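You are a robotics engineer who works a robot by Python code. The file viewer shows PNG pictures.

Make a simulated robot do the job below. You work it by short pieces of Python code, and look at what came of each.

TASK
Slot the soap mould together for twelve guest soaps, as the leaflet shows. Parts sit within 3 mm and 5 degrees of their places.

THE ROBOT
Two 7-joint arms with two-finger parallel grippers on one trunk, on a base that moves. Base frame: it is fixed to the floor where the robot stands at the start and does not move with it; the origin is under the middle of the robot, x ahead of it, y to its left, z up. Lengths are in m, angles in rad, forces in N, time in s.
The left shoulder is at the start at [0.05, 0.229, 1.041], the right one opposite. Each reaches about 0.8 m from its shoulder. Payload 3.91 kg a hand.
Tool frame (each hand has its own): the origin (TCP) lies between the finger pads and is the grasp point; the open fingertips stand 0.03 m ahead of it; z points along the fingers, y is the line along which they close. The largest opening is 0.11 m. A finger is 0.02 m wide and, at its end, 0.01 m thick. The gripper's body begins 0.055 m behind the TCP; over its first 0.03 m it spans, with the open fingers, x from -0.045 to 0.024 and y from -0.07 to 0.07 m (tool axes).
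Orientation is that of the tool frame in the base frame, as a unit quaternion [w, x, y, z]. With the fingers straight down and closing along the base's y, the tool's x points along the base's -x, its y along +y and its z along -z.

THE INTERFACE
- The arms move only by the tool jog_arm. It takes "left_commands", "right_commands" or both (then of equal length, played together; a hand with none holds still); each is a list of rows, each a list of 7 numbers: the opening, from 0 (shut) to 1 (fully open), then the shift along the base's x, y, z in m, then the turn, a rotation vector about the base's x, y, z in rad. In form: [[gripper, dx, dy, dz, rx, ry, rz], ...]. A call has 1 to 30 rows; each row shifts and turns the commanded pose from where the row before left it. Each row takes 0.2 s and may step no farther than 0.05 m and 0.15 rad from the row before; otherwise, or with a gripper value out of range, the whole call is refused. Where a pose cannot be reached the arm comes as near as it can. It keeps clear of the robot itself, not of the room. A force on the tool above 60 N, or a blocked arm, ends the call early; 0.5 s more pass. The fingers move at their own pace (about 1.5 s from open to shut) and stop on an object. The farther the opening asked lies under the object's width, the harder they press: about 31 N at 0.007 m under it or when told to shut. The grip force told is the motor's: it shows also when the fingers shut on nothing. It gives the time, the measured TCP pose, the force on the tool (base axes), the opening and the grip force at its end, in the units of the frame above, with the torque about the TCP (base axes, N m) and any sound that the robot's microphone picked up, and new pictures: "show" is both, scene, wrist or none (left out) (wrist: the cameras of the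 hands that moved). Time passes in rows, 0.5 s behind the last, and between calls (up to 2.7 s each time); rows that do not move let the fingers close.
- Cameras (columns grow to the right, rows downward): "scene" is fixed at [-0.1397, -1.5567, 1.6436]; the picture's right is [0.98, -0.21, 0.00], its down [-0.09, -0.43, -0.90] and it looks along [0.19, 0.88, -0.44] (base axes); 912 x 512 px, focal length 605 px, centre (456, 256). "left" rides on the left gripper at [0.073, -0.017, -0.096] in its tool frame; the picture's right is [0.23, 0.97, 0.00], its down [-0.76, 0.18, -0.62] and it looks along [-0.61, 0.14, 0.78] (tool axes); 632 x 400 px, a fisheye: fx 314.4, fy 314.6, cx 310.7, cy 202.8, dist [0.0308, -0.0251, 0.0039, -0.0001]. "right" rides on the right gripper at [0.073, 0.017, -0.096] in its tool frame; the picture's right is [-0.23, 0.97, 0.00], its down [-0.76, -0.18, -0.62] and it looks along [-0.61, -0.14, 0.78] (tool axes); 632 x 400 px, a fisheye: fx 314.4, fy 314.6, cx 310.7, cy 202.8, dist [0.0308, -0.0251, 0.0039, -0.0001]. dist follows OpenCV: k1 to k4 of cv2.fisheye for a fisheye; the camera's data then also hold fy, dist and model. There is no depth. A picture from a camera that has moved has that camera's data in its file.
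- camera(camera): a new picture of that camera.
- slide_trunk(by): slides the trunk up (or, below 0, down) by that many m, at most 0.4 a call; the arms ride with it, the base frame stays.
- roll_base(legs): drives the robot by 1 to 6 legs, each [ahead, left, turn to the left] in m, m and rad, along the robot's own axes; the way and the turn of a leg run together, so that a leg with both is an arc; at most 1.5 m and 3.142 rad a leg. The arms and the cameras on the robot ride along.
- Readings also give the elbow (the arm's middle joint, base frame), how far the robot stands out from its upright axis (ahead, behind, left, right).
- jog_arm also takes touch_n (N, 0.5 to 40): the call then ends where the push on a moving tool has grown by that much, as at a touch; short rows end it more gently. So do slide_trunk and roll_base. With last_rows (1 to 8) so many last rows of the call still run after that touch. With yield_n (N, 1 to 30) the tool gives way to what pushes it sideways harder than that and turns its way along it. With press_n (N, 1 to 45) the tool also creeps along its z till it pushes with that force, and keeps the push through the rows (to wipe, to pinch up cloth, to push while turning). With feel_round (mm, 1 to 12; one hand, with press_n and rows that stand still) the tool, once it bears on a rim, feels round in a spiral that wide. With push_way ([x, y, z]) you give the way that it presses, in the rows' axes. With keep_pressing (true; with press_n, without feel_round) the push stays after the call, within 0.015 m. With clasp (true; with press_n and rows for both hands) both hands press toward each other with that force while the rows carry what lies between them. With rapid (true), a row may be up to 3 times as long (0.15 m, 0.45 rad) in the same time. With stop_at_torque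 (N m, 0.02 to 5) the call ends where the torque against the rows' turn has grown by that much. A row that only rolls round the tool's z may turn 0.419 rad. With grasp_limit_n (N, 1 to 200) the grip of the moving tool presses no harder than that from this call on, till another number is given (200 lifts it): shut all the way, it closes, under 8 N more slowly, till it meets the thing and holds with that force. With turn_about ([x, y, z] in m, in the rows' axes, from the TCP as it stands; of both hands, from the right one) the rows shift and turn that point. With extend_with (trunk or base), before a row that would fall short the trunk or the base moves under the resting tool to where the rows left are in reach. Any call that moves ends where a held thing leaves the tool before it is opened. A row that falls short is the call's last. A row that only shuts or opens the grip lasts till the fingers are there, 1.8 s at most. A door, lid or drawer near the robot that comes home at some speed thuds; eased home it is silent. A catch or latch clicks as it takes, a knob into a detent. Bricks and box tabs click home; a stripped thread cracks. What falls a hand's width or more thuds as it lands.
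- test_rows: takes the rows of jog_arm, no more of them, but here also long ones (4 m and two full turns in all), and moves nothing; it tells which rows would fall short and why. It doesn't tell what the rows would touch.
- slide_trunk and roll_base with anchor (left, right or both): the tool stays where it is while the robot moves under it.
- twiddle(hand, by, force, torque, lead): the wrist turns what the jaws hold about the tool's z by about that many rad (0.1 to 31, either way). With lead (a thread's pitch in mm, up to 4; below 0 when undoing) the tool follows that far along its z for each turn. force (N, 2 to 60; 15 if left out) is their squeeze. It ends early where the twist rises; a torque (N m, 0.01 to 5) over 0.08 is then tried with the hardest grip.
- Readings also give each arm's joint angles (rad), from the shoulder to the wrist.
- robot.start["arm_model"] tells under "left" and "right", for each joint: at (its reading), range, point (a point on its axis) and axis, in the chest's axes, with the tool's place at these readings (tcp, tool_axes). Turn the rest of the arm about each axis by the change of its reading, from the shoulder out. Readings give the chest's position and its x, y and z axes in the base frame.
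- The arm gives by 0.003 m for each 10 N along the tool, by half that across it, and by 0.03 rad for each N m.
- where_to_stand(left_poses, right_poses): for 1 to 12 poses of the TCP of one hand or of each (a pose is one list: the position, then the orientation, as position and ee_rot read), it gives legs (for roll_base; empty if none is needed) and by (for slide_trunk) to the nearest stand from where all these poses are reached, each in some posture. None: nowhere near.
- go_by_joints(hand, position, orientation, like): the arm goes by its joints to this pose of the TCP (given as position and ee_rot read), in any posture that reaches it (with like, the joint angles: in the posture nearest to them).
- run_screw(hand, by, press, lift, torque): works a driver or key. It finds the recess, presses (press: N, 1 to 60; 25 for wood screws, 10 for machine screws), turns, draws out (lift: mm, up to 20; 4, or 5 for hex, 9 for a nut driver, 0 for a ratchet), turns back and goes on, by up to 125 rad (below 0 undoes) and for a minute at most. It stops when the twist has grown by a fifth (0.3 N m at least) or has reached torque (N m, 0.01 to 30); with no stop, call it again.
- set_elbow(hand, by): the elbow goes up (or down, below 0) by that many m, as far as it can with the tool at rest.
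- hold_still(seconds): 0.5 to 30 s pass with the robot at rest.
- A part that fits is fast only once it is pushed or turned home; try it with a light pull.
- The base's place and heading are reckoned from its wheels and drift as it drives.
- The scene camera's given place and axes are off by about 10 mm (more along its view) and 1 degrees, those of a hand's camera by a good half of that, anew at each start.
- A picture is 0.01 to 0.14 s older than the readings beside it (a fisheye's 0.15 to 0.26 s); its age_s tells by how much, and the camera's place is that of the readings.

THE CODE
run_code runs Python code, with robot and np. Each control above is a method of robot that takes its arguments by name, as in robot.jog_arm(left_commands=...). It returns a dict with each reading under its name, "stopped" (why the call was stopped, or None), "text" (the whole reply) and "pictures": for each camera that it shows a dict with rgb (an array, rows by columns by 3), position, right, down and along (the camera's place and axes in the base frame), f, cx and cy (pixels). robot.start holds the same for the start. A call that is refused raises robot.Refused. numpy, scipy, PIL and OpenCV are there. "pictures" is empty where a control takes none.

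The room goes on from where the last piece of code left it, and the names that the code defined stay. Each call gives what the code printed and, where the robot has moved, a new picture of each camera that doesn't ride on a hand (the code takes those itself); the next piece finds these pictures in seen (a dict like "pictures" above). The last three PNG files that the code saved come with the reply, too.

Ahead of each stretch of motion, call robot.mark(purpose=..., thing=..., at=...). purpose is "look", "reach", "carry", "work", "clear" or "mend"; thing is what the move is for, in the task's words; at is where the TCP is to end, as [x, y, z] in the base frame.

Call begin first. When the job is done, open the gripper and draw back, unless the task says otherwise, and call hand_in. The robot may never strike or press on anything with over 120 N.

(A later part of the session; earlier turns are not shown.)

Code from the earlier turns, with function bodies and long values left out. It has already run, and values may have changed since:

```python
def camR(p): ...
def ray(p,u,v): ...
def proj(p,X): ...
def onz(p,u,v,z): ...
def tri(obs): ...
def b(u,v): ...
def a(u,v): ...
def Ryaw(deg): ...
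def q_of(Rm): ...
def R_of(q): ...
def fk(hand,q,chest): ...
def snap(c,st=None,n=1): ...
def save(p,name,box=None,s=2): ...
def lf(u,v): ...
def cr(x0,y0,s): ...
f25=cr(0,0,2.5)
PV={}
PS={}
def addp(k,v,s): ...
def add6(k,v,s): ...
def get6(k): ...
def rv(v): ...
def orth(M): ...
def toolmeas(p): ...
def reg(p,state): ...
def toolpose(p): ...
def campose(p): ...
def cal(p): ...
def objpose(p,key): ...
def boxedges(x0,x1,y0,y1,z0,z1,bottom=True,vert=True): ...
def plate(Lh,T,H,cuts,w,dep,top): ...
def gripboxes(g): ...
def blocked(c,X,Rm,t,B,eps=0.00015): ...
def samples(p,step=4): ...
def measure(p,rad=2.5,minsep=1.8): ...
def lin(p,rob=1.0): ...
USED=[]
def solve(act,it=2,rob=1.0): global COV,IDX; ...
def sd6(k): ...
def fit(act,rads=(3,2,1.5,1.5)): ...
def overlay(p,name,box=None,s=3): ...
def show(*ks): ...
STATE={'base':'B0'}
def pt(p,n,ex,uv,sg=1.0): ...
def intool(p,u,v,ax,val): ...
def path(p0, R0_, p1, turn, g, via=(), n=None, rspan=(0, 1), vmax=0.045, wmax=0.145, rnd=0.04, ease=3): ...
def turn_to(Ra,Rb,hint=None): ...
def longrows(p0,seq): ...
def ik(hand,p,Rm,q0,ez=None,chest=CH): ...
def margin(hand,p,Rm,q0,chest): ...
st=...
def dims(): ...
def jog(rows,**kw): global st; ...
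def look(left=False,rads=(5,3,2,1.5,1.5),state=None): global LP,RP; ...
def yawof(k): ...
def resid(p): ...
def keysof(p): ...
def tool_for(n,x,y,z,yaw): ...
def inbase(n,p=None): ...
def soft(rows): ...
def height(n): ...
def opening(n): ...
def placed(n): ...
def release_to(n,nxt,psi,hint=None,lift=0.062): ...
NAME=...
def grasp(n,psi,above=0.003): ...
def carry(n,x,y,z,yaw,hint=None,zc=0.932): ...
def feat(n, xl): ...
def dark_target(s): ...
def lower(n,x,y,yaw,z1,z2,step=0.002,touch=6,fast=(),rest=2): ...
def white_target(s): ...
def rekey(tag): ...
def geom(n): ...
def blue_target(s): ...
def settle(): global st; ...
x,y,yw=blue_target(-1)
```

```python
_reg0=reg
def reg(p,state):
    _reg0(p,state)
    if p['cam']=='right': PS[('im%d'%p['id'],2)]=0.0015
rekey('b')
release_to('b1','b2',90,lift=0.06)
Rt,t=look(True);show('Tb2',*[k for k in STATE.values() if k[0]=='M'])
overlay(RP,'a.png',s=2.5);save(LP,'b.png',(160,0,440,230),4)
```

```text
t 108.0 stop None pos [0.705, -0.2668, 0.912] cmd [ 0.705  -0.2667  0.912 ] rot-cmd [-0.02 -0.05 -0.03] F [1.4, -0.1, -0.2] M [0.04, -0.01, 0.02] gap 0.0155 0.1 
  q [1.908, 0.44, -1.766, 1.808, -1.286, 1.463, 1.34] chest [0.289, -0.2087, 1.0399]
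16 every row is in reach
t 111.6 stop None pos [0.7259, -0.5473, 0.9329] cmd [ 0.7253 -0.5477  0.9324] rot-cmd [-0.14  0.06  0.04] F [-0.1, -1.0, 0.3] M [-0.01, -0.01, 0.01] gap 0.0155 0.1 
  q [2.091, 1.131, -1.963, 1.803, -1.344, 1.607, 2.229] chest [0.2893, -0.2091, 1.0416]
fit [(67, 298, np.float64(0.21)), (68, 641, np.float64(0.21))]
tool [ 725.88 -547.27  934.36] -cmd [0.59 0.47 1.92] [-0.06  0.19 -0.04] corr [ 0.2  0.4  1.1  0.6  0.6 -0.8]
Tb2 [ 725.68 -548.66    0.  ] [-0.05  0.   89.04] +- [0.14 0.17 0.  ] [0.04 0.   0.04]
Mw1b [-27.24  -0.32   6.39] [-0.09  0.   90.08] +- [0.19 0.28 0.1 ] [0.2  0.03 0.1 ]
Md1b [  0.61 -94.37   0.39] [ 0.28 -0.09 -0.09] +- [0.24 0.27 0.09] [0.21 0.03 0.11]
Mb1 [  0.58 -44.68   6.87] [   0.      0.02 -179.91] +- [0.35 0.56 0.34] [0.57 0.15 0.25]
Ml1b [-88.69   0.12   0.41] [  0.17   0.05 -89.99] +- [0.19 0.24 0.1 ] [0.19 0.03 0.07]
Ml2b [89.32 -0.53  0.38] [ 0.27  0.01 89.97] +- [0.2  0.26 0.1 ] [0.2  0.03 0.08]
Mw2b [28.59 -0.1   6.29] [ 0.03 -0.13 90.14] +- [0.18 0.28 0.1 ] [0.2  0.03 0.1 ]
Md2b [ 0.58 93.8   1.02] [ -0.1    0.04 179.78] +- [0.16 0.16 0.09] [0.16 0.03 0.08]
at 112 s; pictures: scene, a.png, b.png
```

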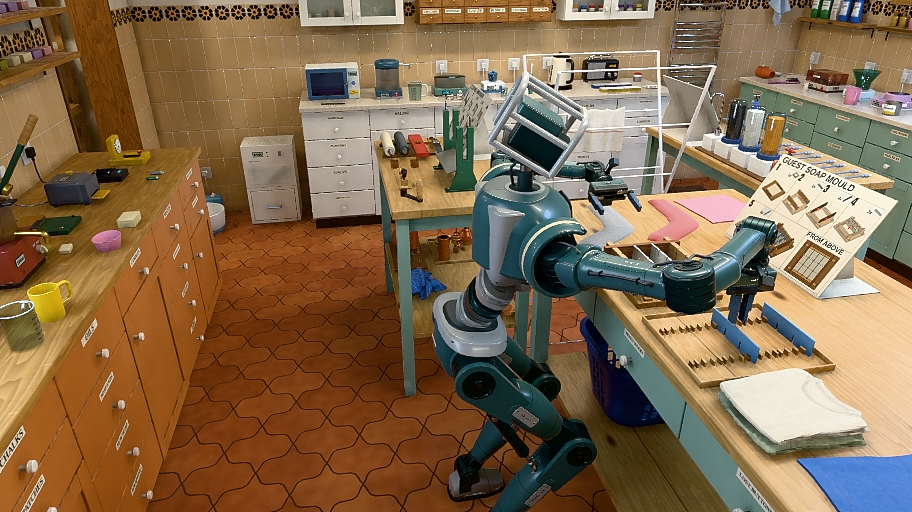

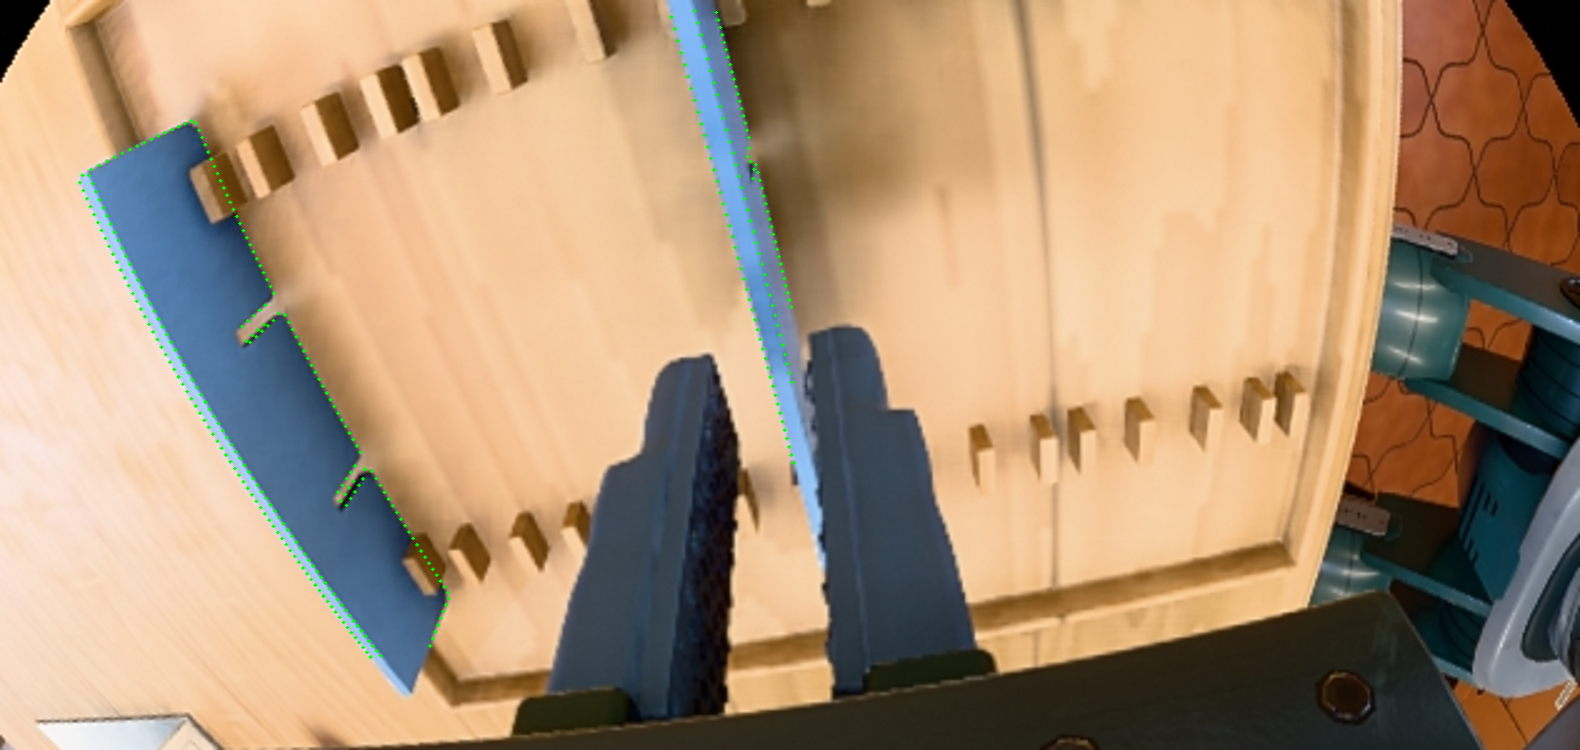

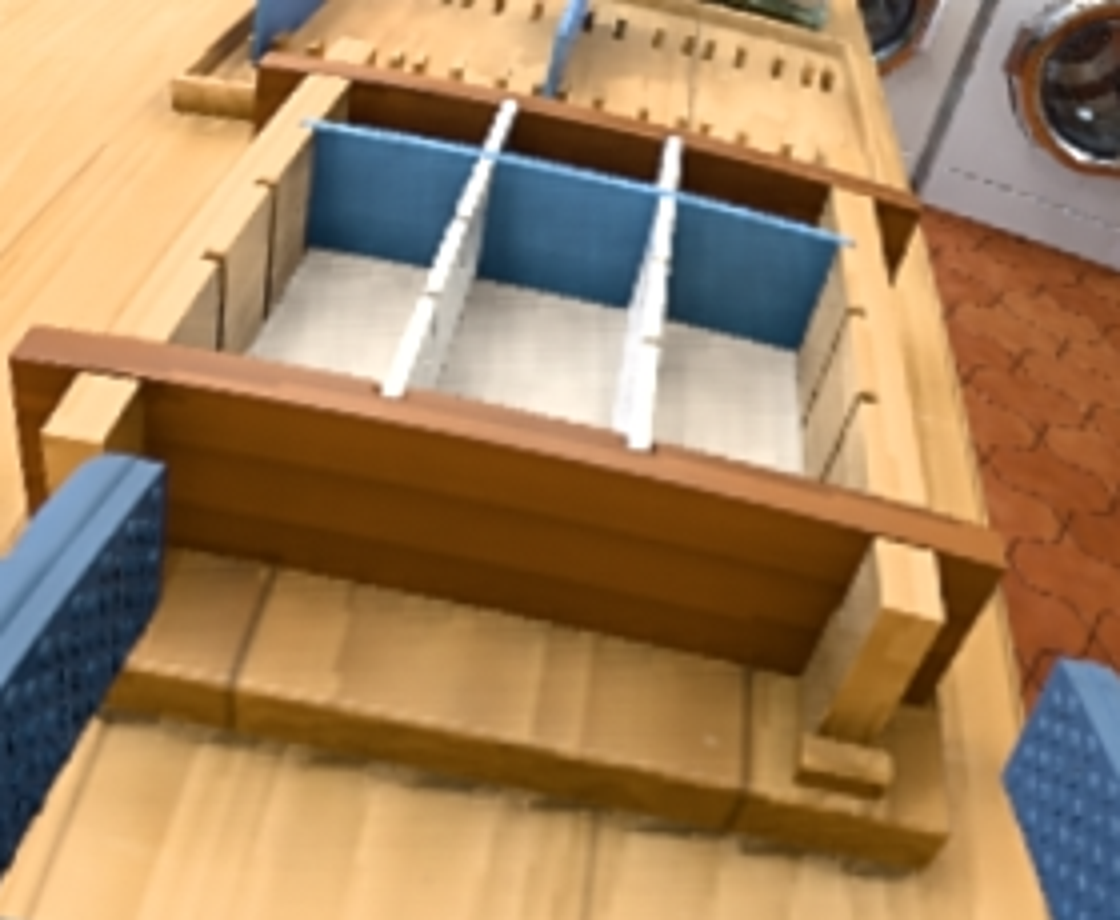

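```python
def carry(n,x,y,z,yaw,hint=None,zc=0.932):
    Rt,t=toolpose(RP);Rg,tg=tool_for(n,x,y,z,yaw);zz=t[2]+zc-PV['zt']
    via=[[t[0],t[1],zz]]+([[tg[0],tg[1],zz]] if zz>tg[2]+0.003 else [])
    rows=soft(path(t,Rt,tg,turn_to(Rt,Rg,hint),0,via=via,rspan=(0.2,0.92),rnd=0.025))
    rows=soft(rows[::-1])[::-1]+[[0.0,0,0,0,0,0,0]]
    tx=robot.test_rows(right_commands=rows)['text'];print(len(rows),tx)
    if 'every row' not in tx: return False
    robot.mark(purpose='carry',thing=NAME[n],at=(tg-[0,0,z-(0 if n[0] in 'ld' else PV['hl'])]).tolist());jog(rows)
    look(True);inbase(n);show('H'+n);return True
if grasp('b2',90):
    x,y,yw=blue_target(0);print(x,y,yw)
    carry('b2',x,y,0.056,yw,zc=0.938)
print(blue_target(0));show(*[k for k in STATE.values() if k[0]=='M'])
overlay(RP,'a.png',s=2.5);overlay(LP,'b.png',(160,0,440,230),4)
```

```text
t 113.3 stop None pos [0.7256, -0.5489, 0.8914] cmd [ 0.7251 -0.5491  0.8905] rot-cmd [ 0.09 -0.13  0.27] F [-0.7, -0.3, 0.1] M [0.0, 0.02, -0.01] gap 0.0034 30.9 
  q [2.011, 1.157, -1.986, 1.834, -1.408, 1.51, 2.224] chest [0.2893, -0.2091, 1.0416]
tool [ 725.15 -549.35  891.3 ] -cmd [ 0.07 -0.22  0.81] [ 0.16 -0.16  0.25] corr [0. 0. 0. 0. 0. 0.]
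fit [(69, 233, np.float64(0.2))]
Hb2 [-0.91  0.07 45.58] [ -0.09   0.17 179.96] +- [0.31 0.1  0.71] [0.08 0.14 0.08]
0.0005817948275565234 -0.00022689455352607323 179.79200177752756
19 every row is in reach
t 117.2 stop None pos [0.7072, -0.2221, 0.9616] cmd [ 0.7069 -0.2229  0.9608] rot-cmd [-0.14  0.06  0.26] F [-0.8, 0.6, -0.2] M [0.02, 0.02, 0.02] gap 0.0033 31.4 
  q [1.957, 0.298, -1.681, 1.658, -1.201, 1.555, 1.356] chest [0.2889, -0.2078, 1.0394]
fit [(70, 933, np.float64(0.21)), (71, 568, np.float64(0.21))]
tool [ 707.73 -223.06  963.87] -cmd [ 0.79 -0.19  3.03] [-0.18  0.19  0.31] corr [ 1.1 -0.7  2.6 -0.9  1.   1.6]
b2 in base mm [ 0.8 -0.1 58. ] yaw 179.83 pitch 0.02 roll 0.36
Hb2 [-1.2   0.02 45.89] [ -0.03   0.22 179.94] +- [0.22 0.08 0.63] [0.06 0.11 0.06]
(0.0005012840786981164, -0.00015347795574620904, 179.85780876347616)
Mw1b [-27.27  -0.24   6.39] [-0.08  0.01 90.05] +- [0.13 0.27 0.09] [0.14 0.03 0.06]
Md1b [  0.75 -94.3    0.37] [ 0.26 -0.08 -0.11] +- [0.14 0.17 0.09] [0.17 0.03 0.07]
Mb1 [  0.59 -44.5    6.88] [   0.21    0.01 -179.96] +- [0.27 0.12 0.19] [0.14 0.13 0.07]
Ml1b [-88.64   0.03   0.4 ] [  0.17   0.05 -89.96] +- [0.17 0.14 0.09] [0.18 0.03 0.06]
Ml2b [89.23 -0.41  0.41] [ 0.2   0.   90.03] +- [0.18 0.23 0.09] [0.18 0.03 0.06]
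Mw2b [28.45  0.09  6.35] [-0.03 -0.12 90.08] +- [0.13 0.16 0.09] [0.14 0.03 0.05]
Md2b [ 0.67 93.86  1.05] [ -0.01   0.04 179.78] +- [0.11 0.12 0.06] [0.12 0.03 0.05]
at 117 s; pictures: scene, a.png, b.png
```

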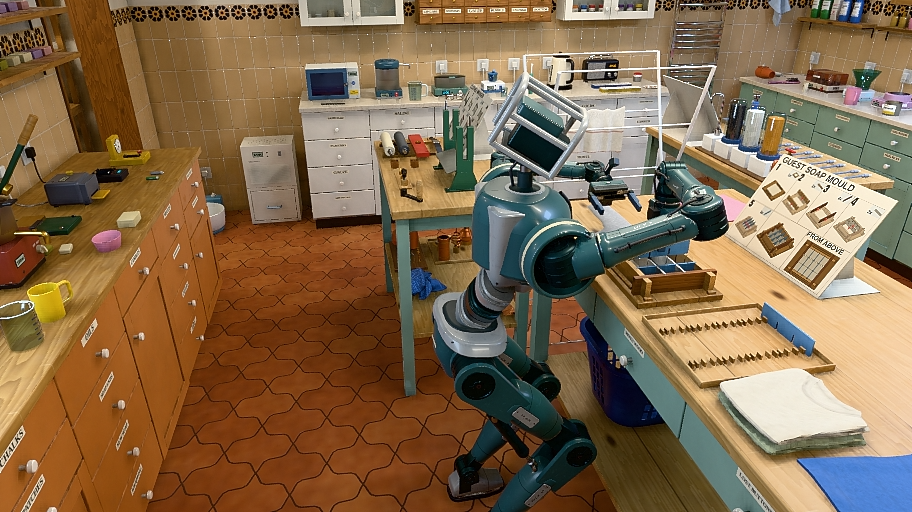

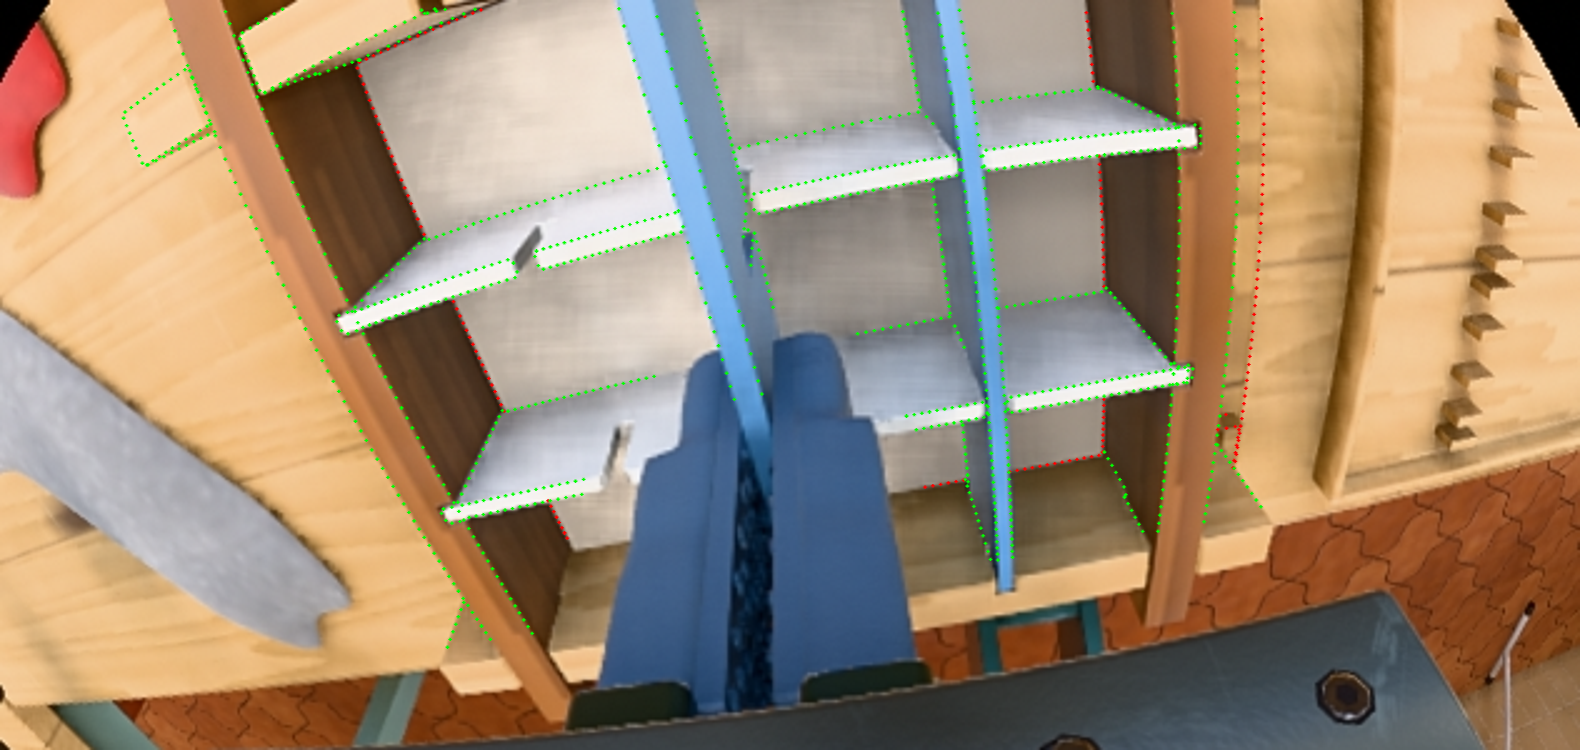

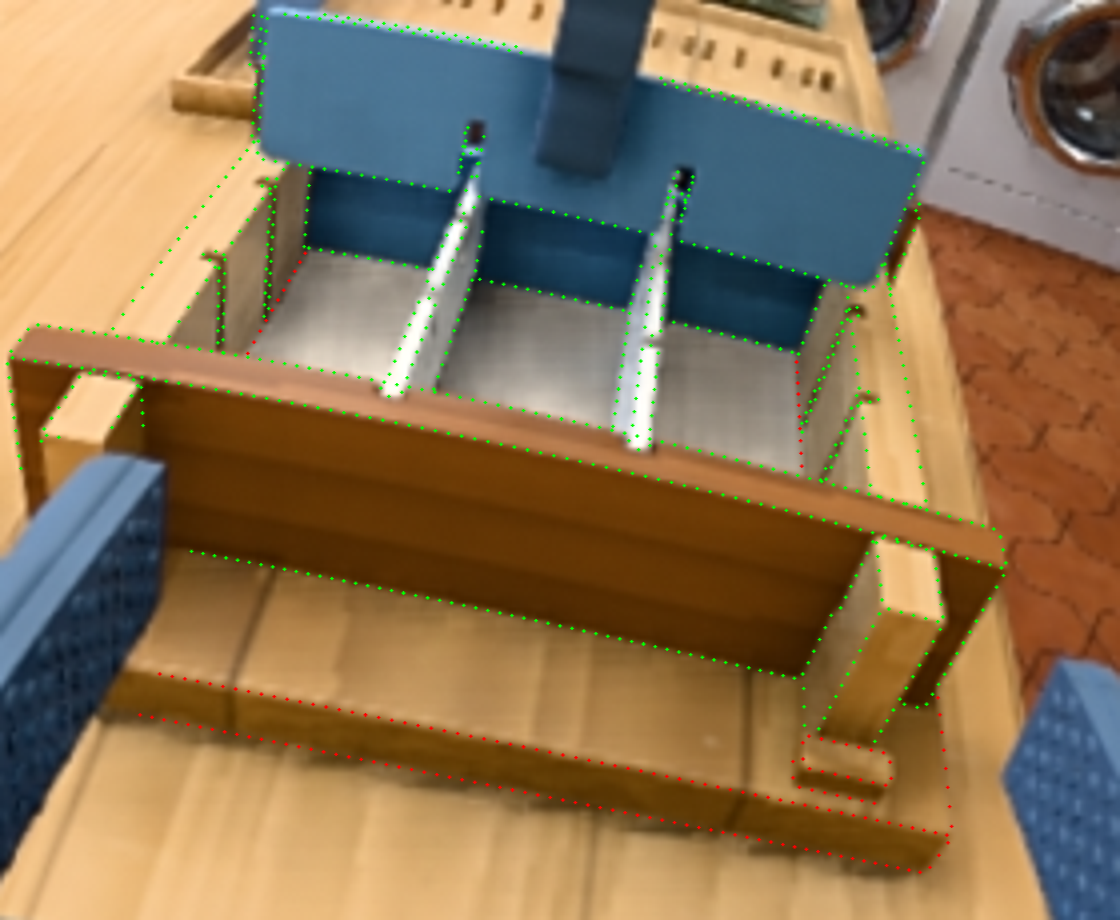

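```python
settle();look(True);inbase('b2')
x,y,yw=blue_target(0)
lower('b2',x,y,yw+0.05,0.054,0.0052,touch=7,fast=[(0.0465,0.031),(0.024,0.009)],rest=1)
show('Hb2')
overlay(LP,'b.png',(160,0,440,230),4);save(RP,'a.png',(0,0,632,300),2.5)
```

```text
rest [0.7073, -0.2223, 0.9618] [0.9, -0.3, 0.3]
fit [(72, 919, np.float64(0.21)), (73, 568, np.float64(0.21))]
tool [ 707.48 -223.    961.71] -cmd [ 0.53 -0.13  0.87] [-0.15  0.2   0.24] corr [ 0.7 -0.4  0.2 -0.8  0.2  1.7]
b2 in base mm [ 0.51 -0.04 55.98] yaw 179.76 pitch 0.02 roll 0.33
t 121.5 stop None pos [0.7086, -0.2243, 0.9114] cmd [ 0.7069 -0.2232  0.9101] rot-cmd [-0.01  0.2   0.09] F [1.0, -0.2, 3.3] M [0.0, 0.04, 0.02] gap 0.0033 31.3 
  q [1.888, 0.309, -1.749, 1.71, -1.276, 1.452, 1.381] chest [0.2876, -0.21, 1.0413]
fit [(74, 824, np.float64(0.21)), (75, 579, np.float64(0.21))]
tool [ 707.52 -223.46  912.05] -cmd [ 0.6  -0.24  1.98] [0.01 0.2  0.11] corr [-0.2  0.6  0.5 -0.6  0.3  0.5]
b2 in base mm [ 0.59 -0.11  6.39] yaw 179.81 pitch 0.01 roll -0.16
Hb2 [-1.24  0.04 45.7 ] [ -0.03   0.22 179.95] +- [0.17 0.08 0.62] [0.05 0.09 0.05]
at 122 s; pictures: scene, b.png, a.png
```

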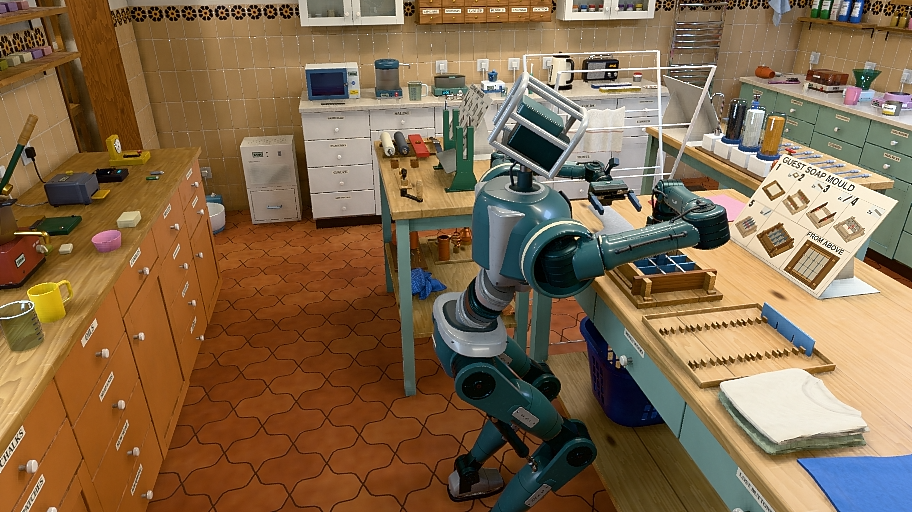

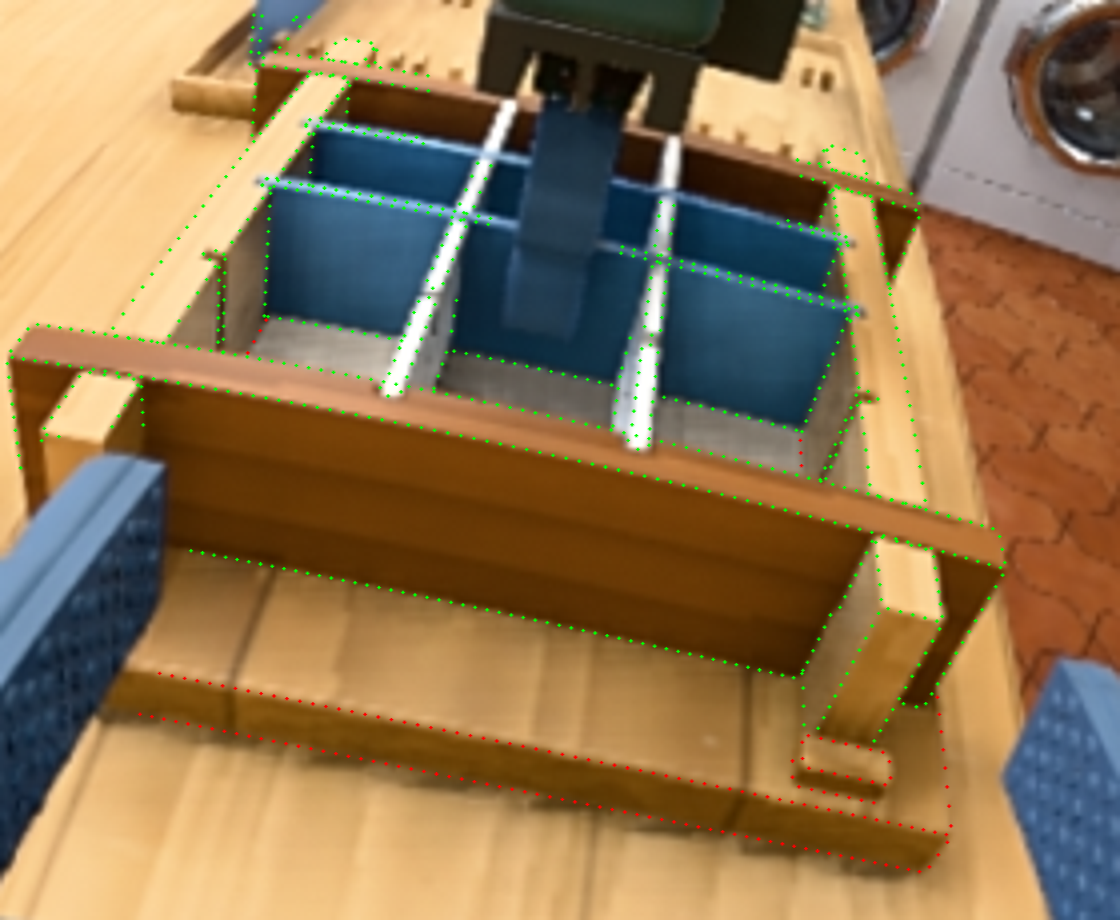

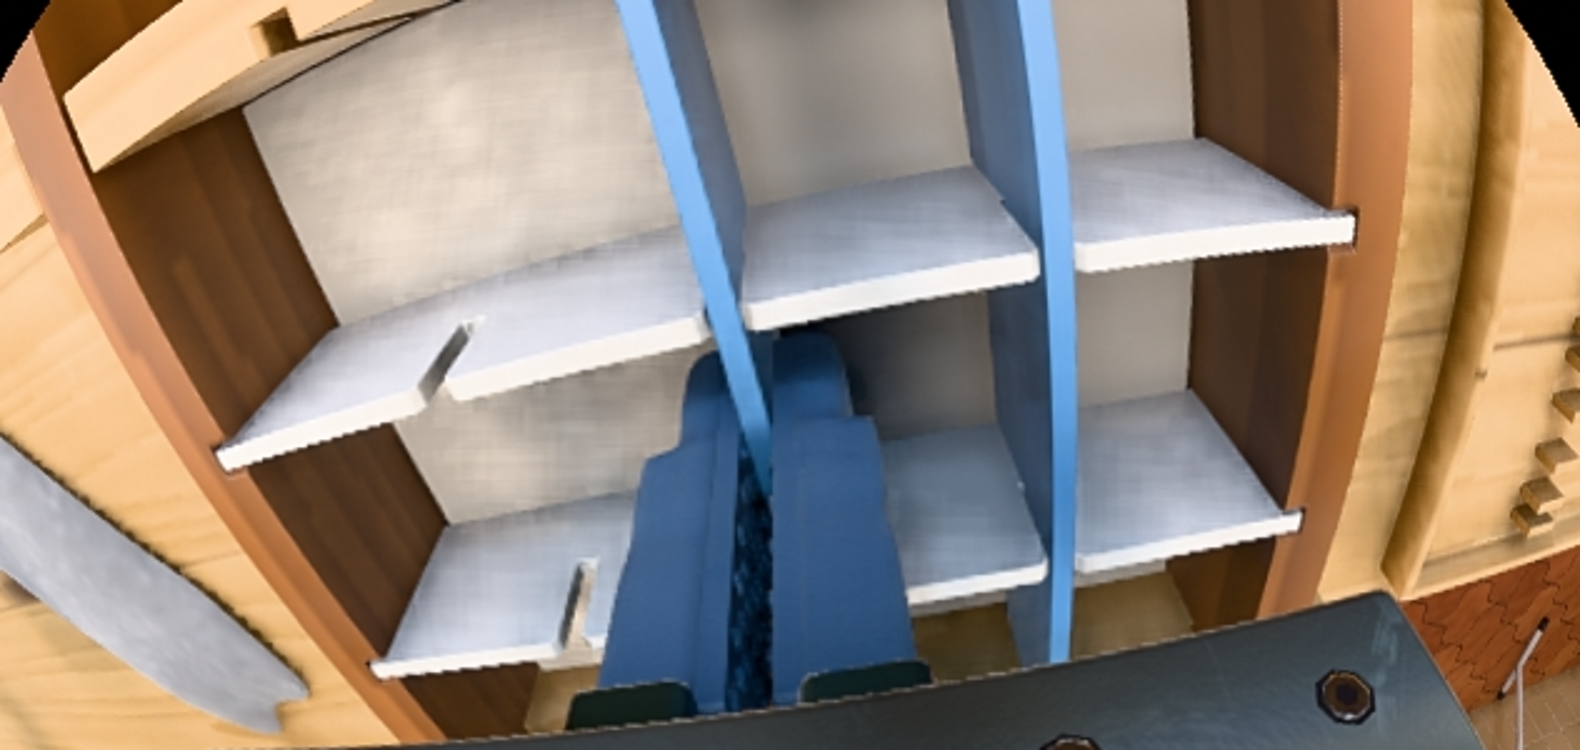

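```python
release_to('b2','b3',90,lift=0.06)
Rt,t=look(True);show('Tb3','Mb1','Mb2')
overlay(RP,'a.png',s=2.5);save(LP,'b.png',(160,0,440,230),4)
```

```text
t 122.1 stop None pos [0.7085, -0.2224, 0.9119] cmd [ 0.7069 -0.2232  0.9101] rot-cmd [-0.01  0.2   0.09] F [-0.5, 0.2, 0.0] M [0.02, 0.0, 0.01] gap 0.015 0.0 
  q [1.887, 0.309, -1.751, 1.71, -1.278, 1.45, 1.381] chest [0.2876, -0.21, 1.0412]
17 every row is in reach
t 125.9 stop None pos [0.8627, -0.5513, 0.9325] cmd [ 0.8611 -0.5505  0.9314] rot-cmd [0.2  0.31 0.07] F [0.4, 0.9, 1.2] M [0.0, -0.01, -0.04] gap 0.015 0.0 
  q [1.906, 0.73, -1.92, 1.096, -1.297, 1.583, 1.916] chest [0.2877, -0.21, 1.0414]
fit [(76, 102, np.float64(0.21)), (77, 620, np.float64(0.21))]
tool [ 862.05 -551.45  932.31] -cmd [ 0.92 -0.97  0.95] [0.15 0.21 0.05] corr [ 0.   0.1  0.1  0.1 -1.3 -0.1]
Tb3 [ 861.71 -550.73    0.  ] [-0.13  0.   89.07] +- [0.17 0.18 0.  ] [0.06 0.   0.04]
Mb1 [  0.68 -44.51   6.94] [   0.09    0.01 -179.99] +- [0.2  0.07 0.15] [0.07 0.11 0.05]
Mb2 [ 0.69 -0.6   6.77] [ -0.02   0.03 179.76] +- [0.32 0.53 0.35] [0.57 0.15 0.24]
at 126 s; pictures: scene, a.png, b.png
```

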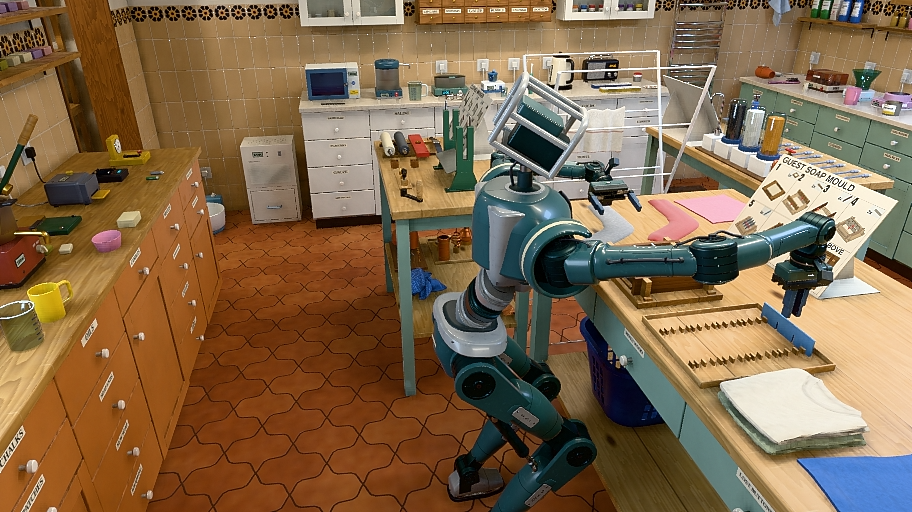

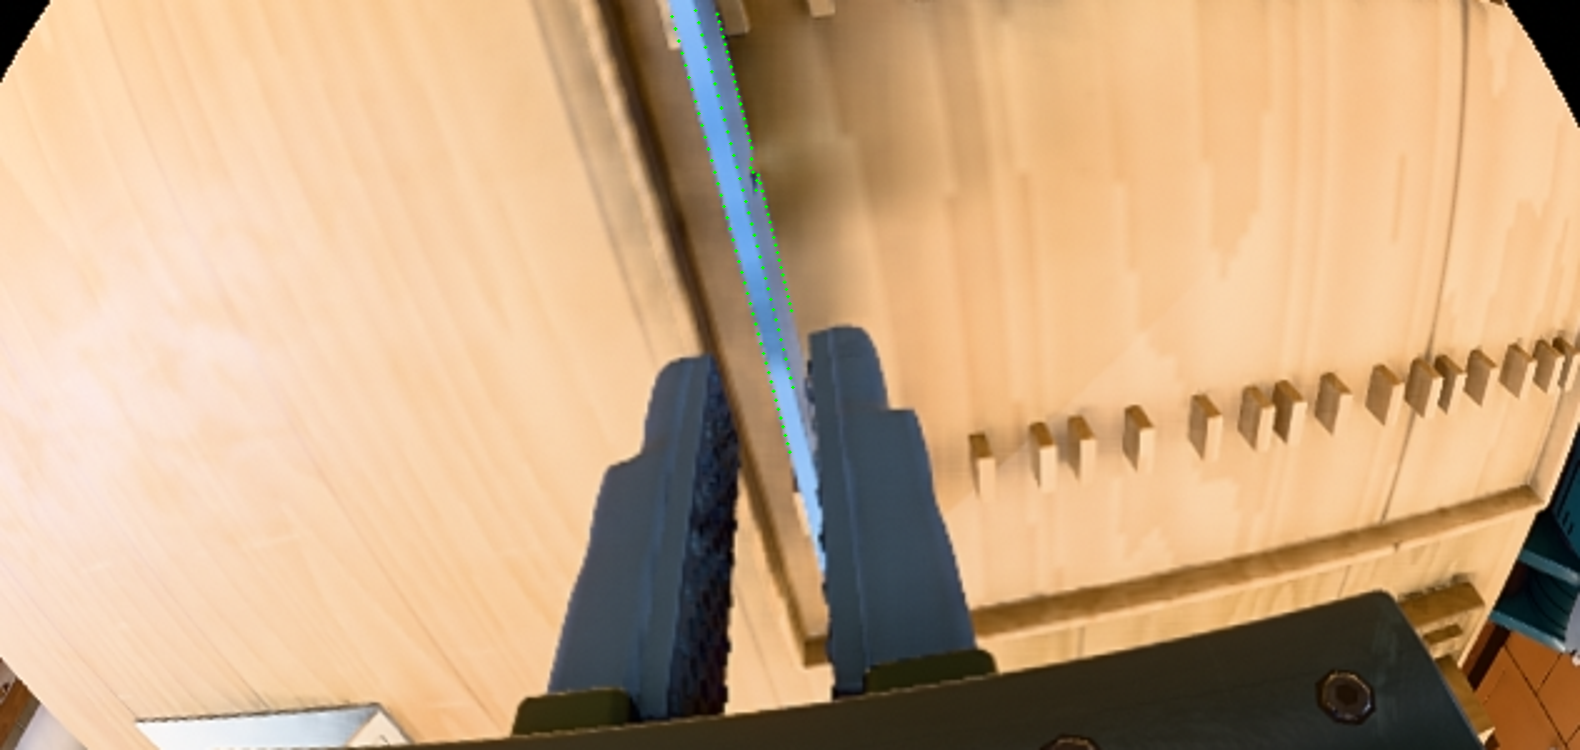

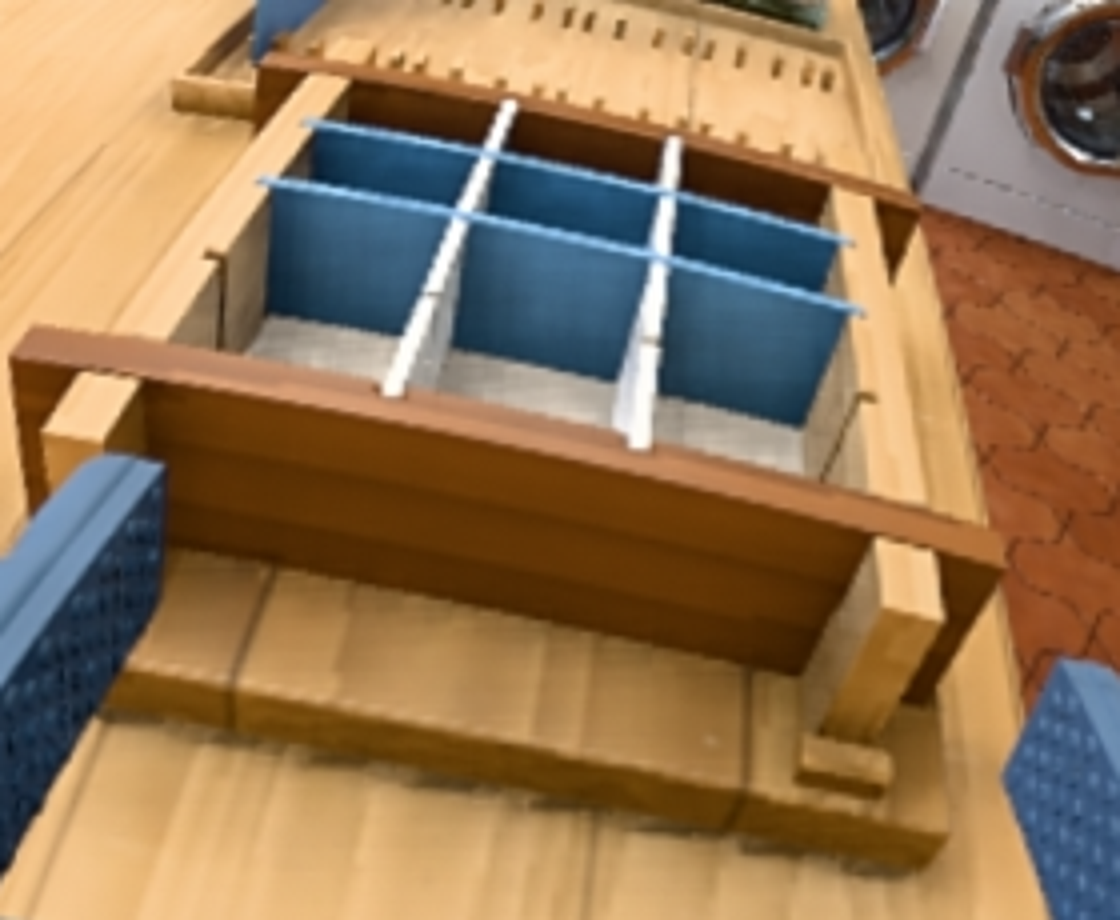

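```python
print('rim',onz(cal(RP),*f25(690,270),0.860),onz(cal(RP),*f25(676,270),0.860))
if grasp('b3',90,above=0.006):
    x,y,yw=blue_target(1);print(x,y,yw)
    if carry('b3',x,y,0.056,yw,zc=0.938):
        settle();look(True);inbase('b3');show('Hb3')
print(blue_target(1))
overlay(RP,'a.png',s=2.5);overlay(LP,'b.png',(160,0,440,230),4)
```

```text
rim [ 0.8782 -0.5615  0.86  ] [ 0.8812 -0.5623  0.86  ]
t 127.7 stop None pos [0.8603, -0.5505, 0.8952] cmd [ 0.8608 -0.5498  0.8944] rot-cmd [-0.01 -0.12  0.02] F [-0.4, -1.2, 0.0] M [-0.03, 0.01, -0.04] gap 0.0029 31.0 
  q [1.866, 0.744, -1.963, 1.14, -1.302, 1.491, 1.934] chest [0.2877, -0.21, 1.041]
tool [ 860.65 -550.41  894.68] -cmd [-0.11 -0.65  0.29] [-0.09 -0.07  0.06] corr [0. 0. 0. 0. 0. 0.]
fit [(78, 85, np.float64(0.21))]
Hb3 [-0.49  0.14 48.81] [  0.11  -0.24 179.99] +- [0.4  0.11 0.88] [0.08 0.16 0.08]
0.0004680511766822185 0.04419294388563385 179.8256562959357
19 every row is in reach
t 131.6 stop None pos [0.7092, -0.1787, 0.9665] cmd [ 0.7071 -0.178   0.9645] rot-cmd [-0.03 -0.09 -0.06] F [0.7, -0.6, -0.4] M [0.02, -0.04, 0.01] gap 0.0029 31.0 
  q [1.957, 0.166, -1.67, 1.545, -1.194, 1.548, 1.381] chest [0.2894, -0.2071, 1.0395]
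fit [(79, 1012, np.float64(0.21)), (80, 542, np.float64(0.21))]
tool [ 708.42 -179.58  966.9 ] -cmd [ 1.27 -1.62  2.35] [ 0.09 -0.08  0.04] corr [ 0.2 -0.2  1.3  2.8  0.   0.7]
b3 in base mm [ 1.73 43.68 58.07] yaw 179.79 pitch -0.01 roll -0.06
Hb3 [-0.61  0.13 48.93] [  0.07  -0.21 179.98] +- [0.19 0.08 0.6 ] [0.06 0.11 0.06]
rest [0.7093, -0.1788, 0.9665] [0.9, -1.0, 0.6]
fit [(81, 1020, np.float64(0.21)), (82, 571, np.float64(0.21))]
tool [ 708.63 -179.01  965.38] -cmd [ 1.48 -1.05  0.83] [ 0.1  -0.06  0.01] corr [ 0.3  0.4 -0.3  2.9 -0.8  0.3]
b3 in base mm [ 1.9  44.3  56.42] yaw 179.76 pitch -0.01 roll -0.08
Hb3 [-0.64  0.12 49.04] [  0.06  -0.19 179.98] +- [0.16 0.07 0.59] [0.06 0.09 0.06]
(0.0004960223121101555, 0.04417750459257972, 179.8288348864604)
at 132 s; pictures: scene, a.png, b.png
```

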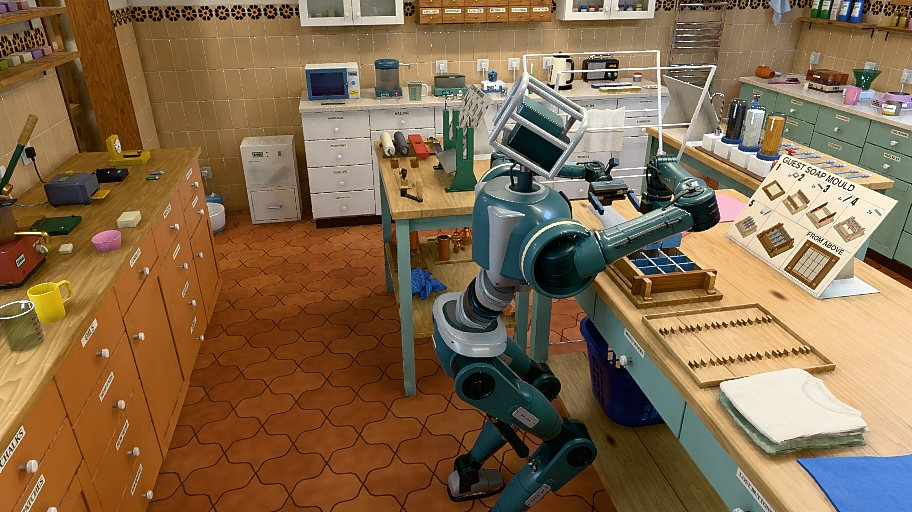

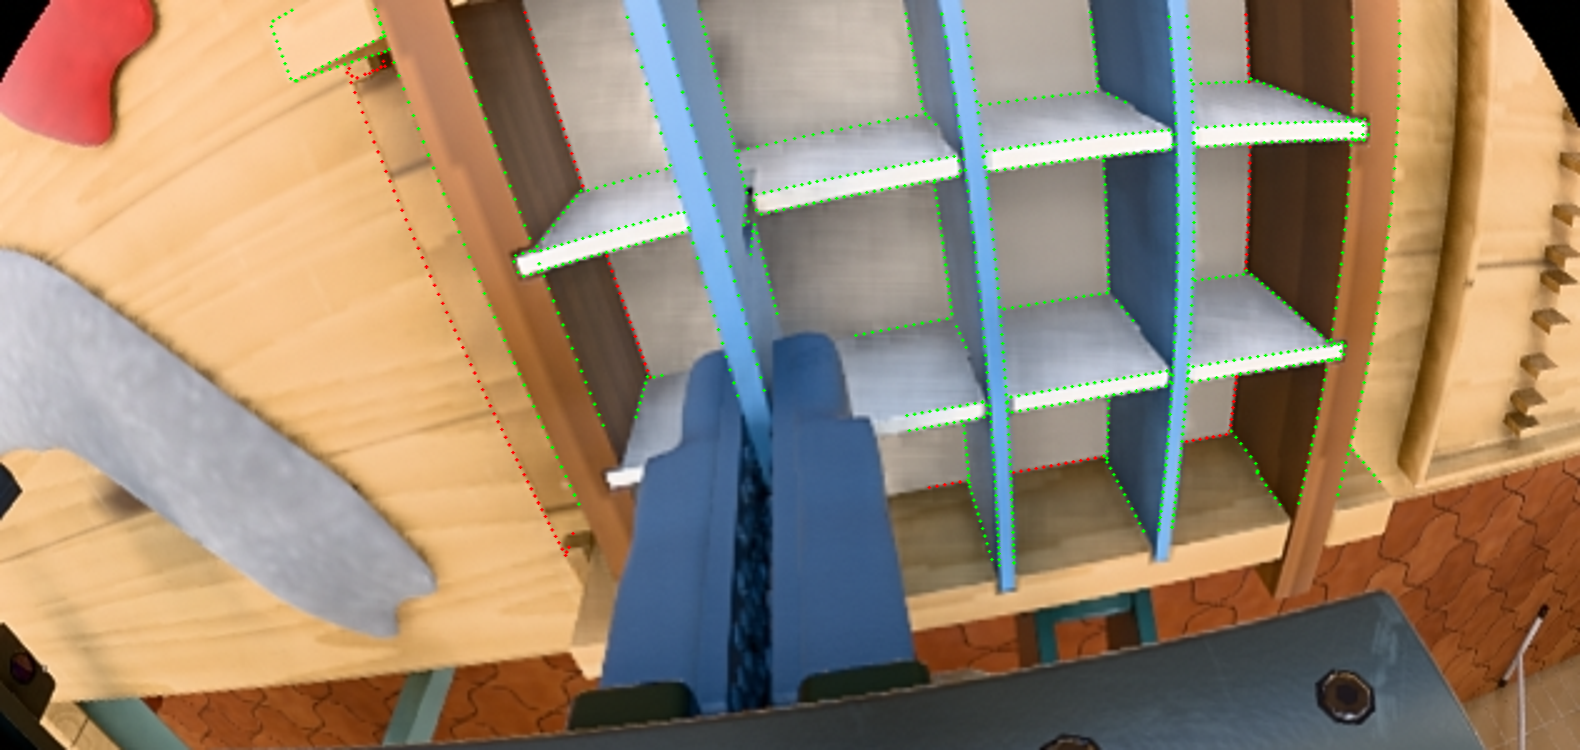

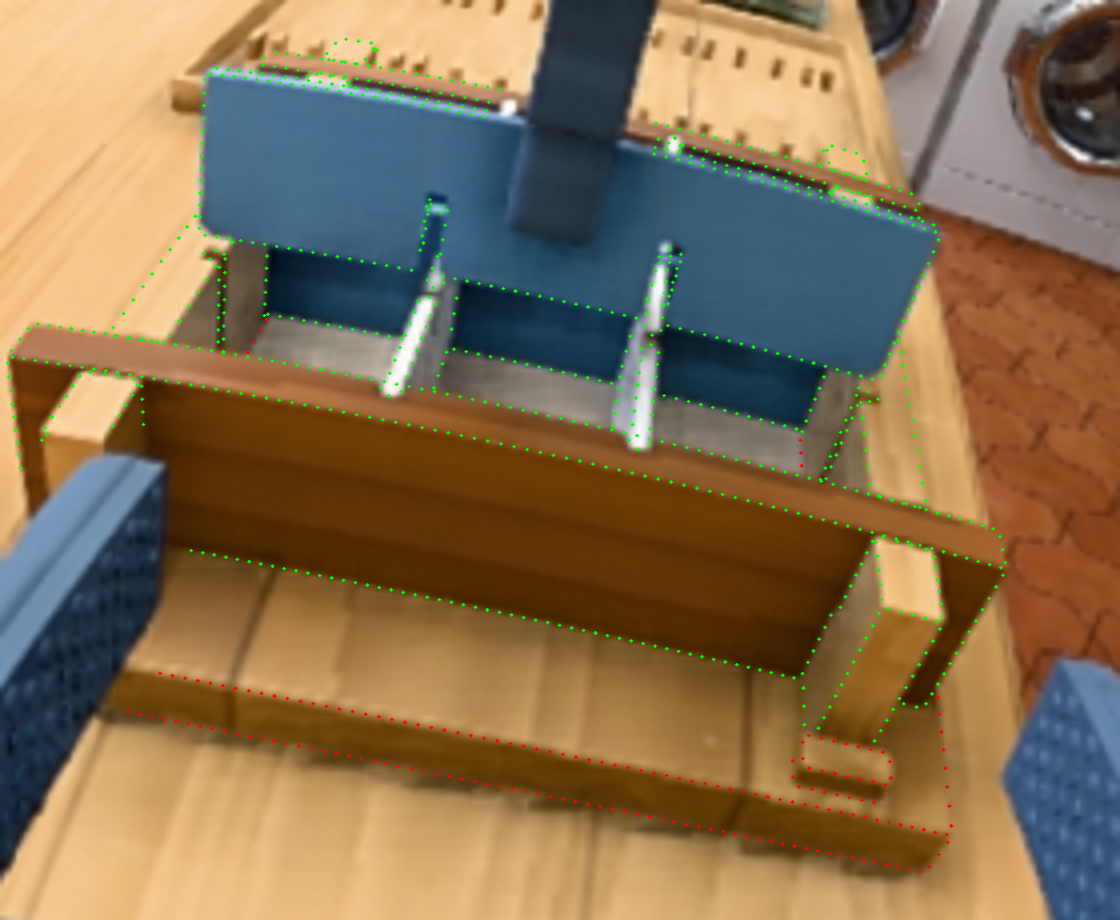

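```python
x,y,yw=blue_target(1)
lower('b3',x,y,yw+0.03,0.0545,0.0052,touch=7,fast=[(0.0467,0.031),(0.024,0.009)],rest=1)
show('Hb3')
overlay(LP,'b.png',(160,0,440,230),4);save(RP,'a.png',(0,0,632,300),2.5)
```

```text
t 136.3 stop None pos [0.7068, -0.1798, 0.917] cmd [ 0.7058 -0.178   0.9133] rot-cmd [ 0.05 -0.1  -0.15] F [0.7, -0.2, 5.3] M [-0.01, 0.06, -0.03] gap 0.0029 30.8 
  q [1.883, 0.171, -1.728, 1.602, -1.269, 1.463, 1.415] chest [0.2891, -0.2072, 1.0396]
fit [(83, 815, np.float64(0.21)), (84, 542, np.float64(0.21))]
tool [ 706.67 -179.13  915.66] -cmd [ 0.92 -1.14  2.33] [ 0.18 -0.13 -0.11] corr [ 0.7  0.2 -0.9  1.9 -0.4 -0.2]
b3 in base mm [ 0.04 44.17  6.72] yaw 179.73 pitch -0.08 roll -0.09
Hb3 [-0.61  0.12 49.02] [  0.05  -0.18 179.98] +- [0.16 0.07 0.59] [0.05 0.08 0.05]
at 136 s; pictures: scene, b.png, a.png
```

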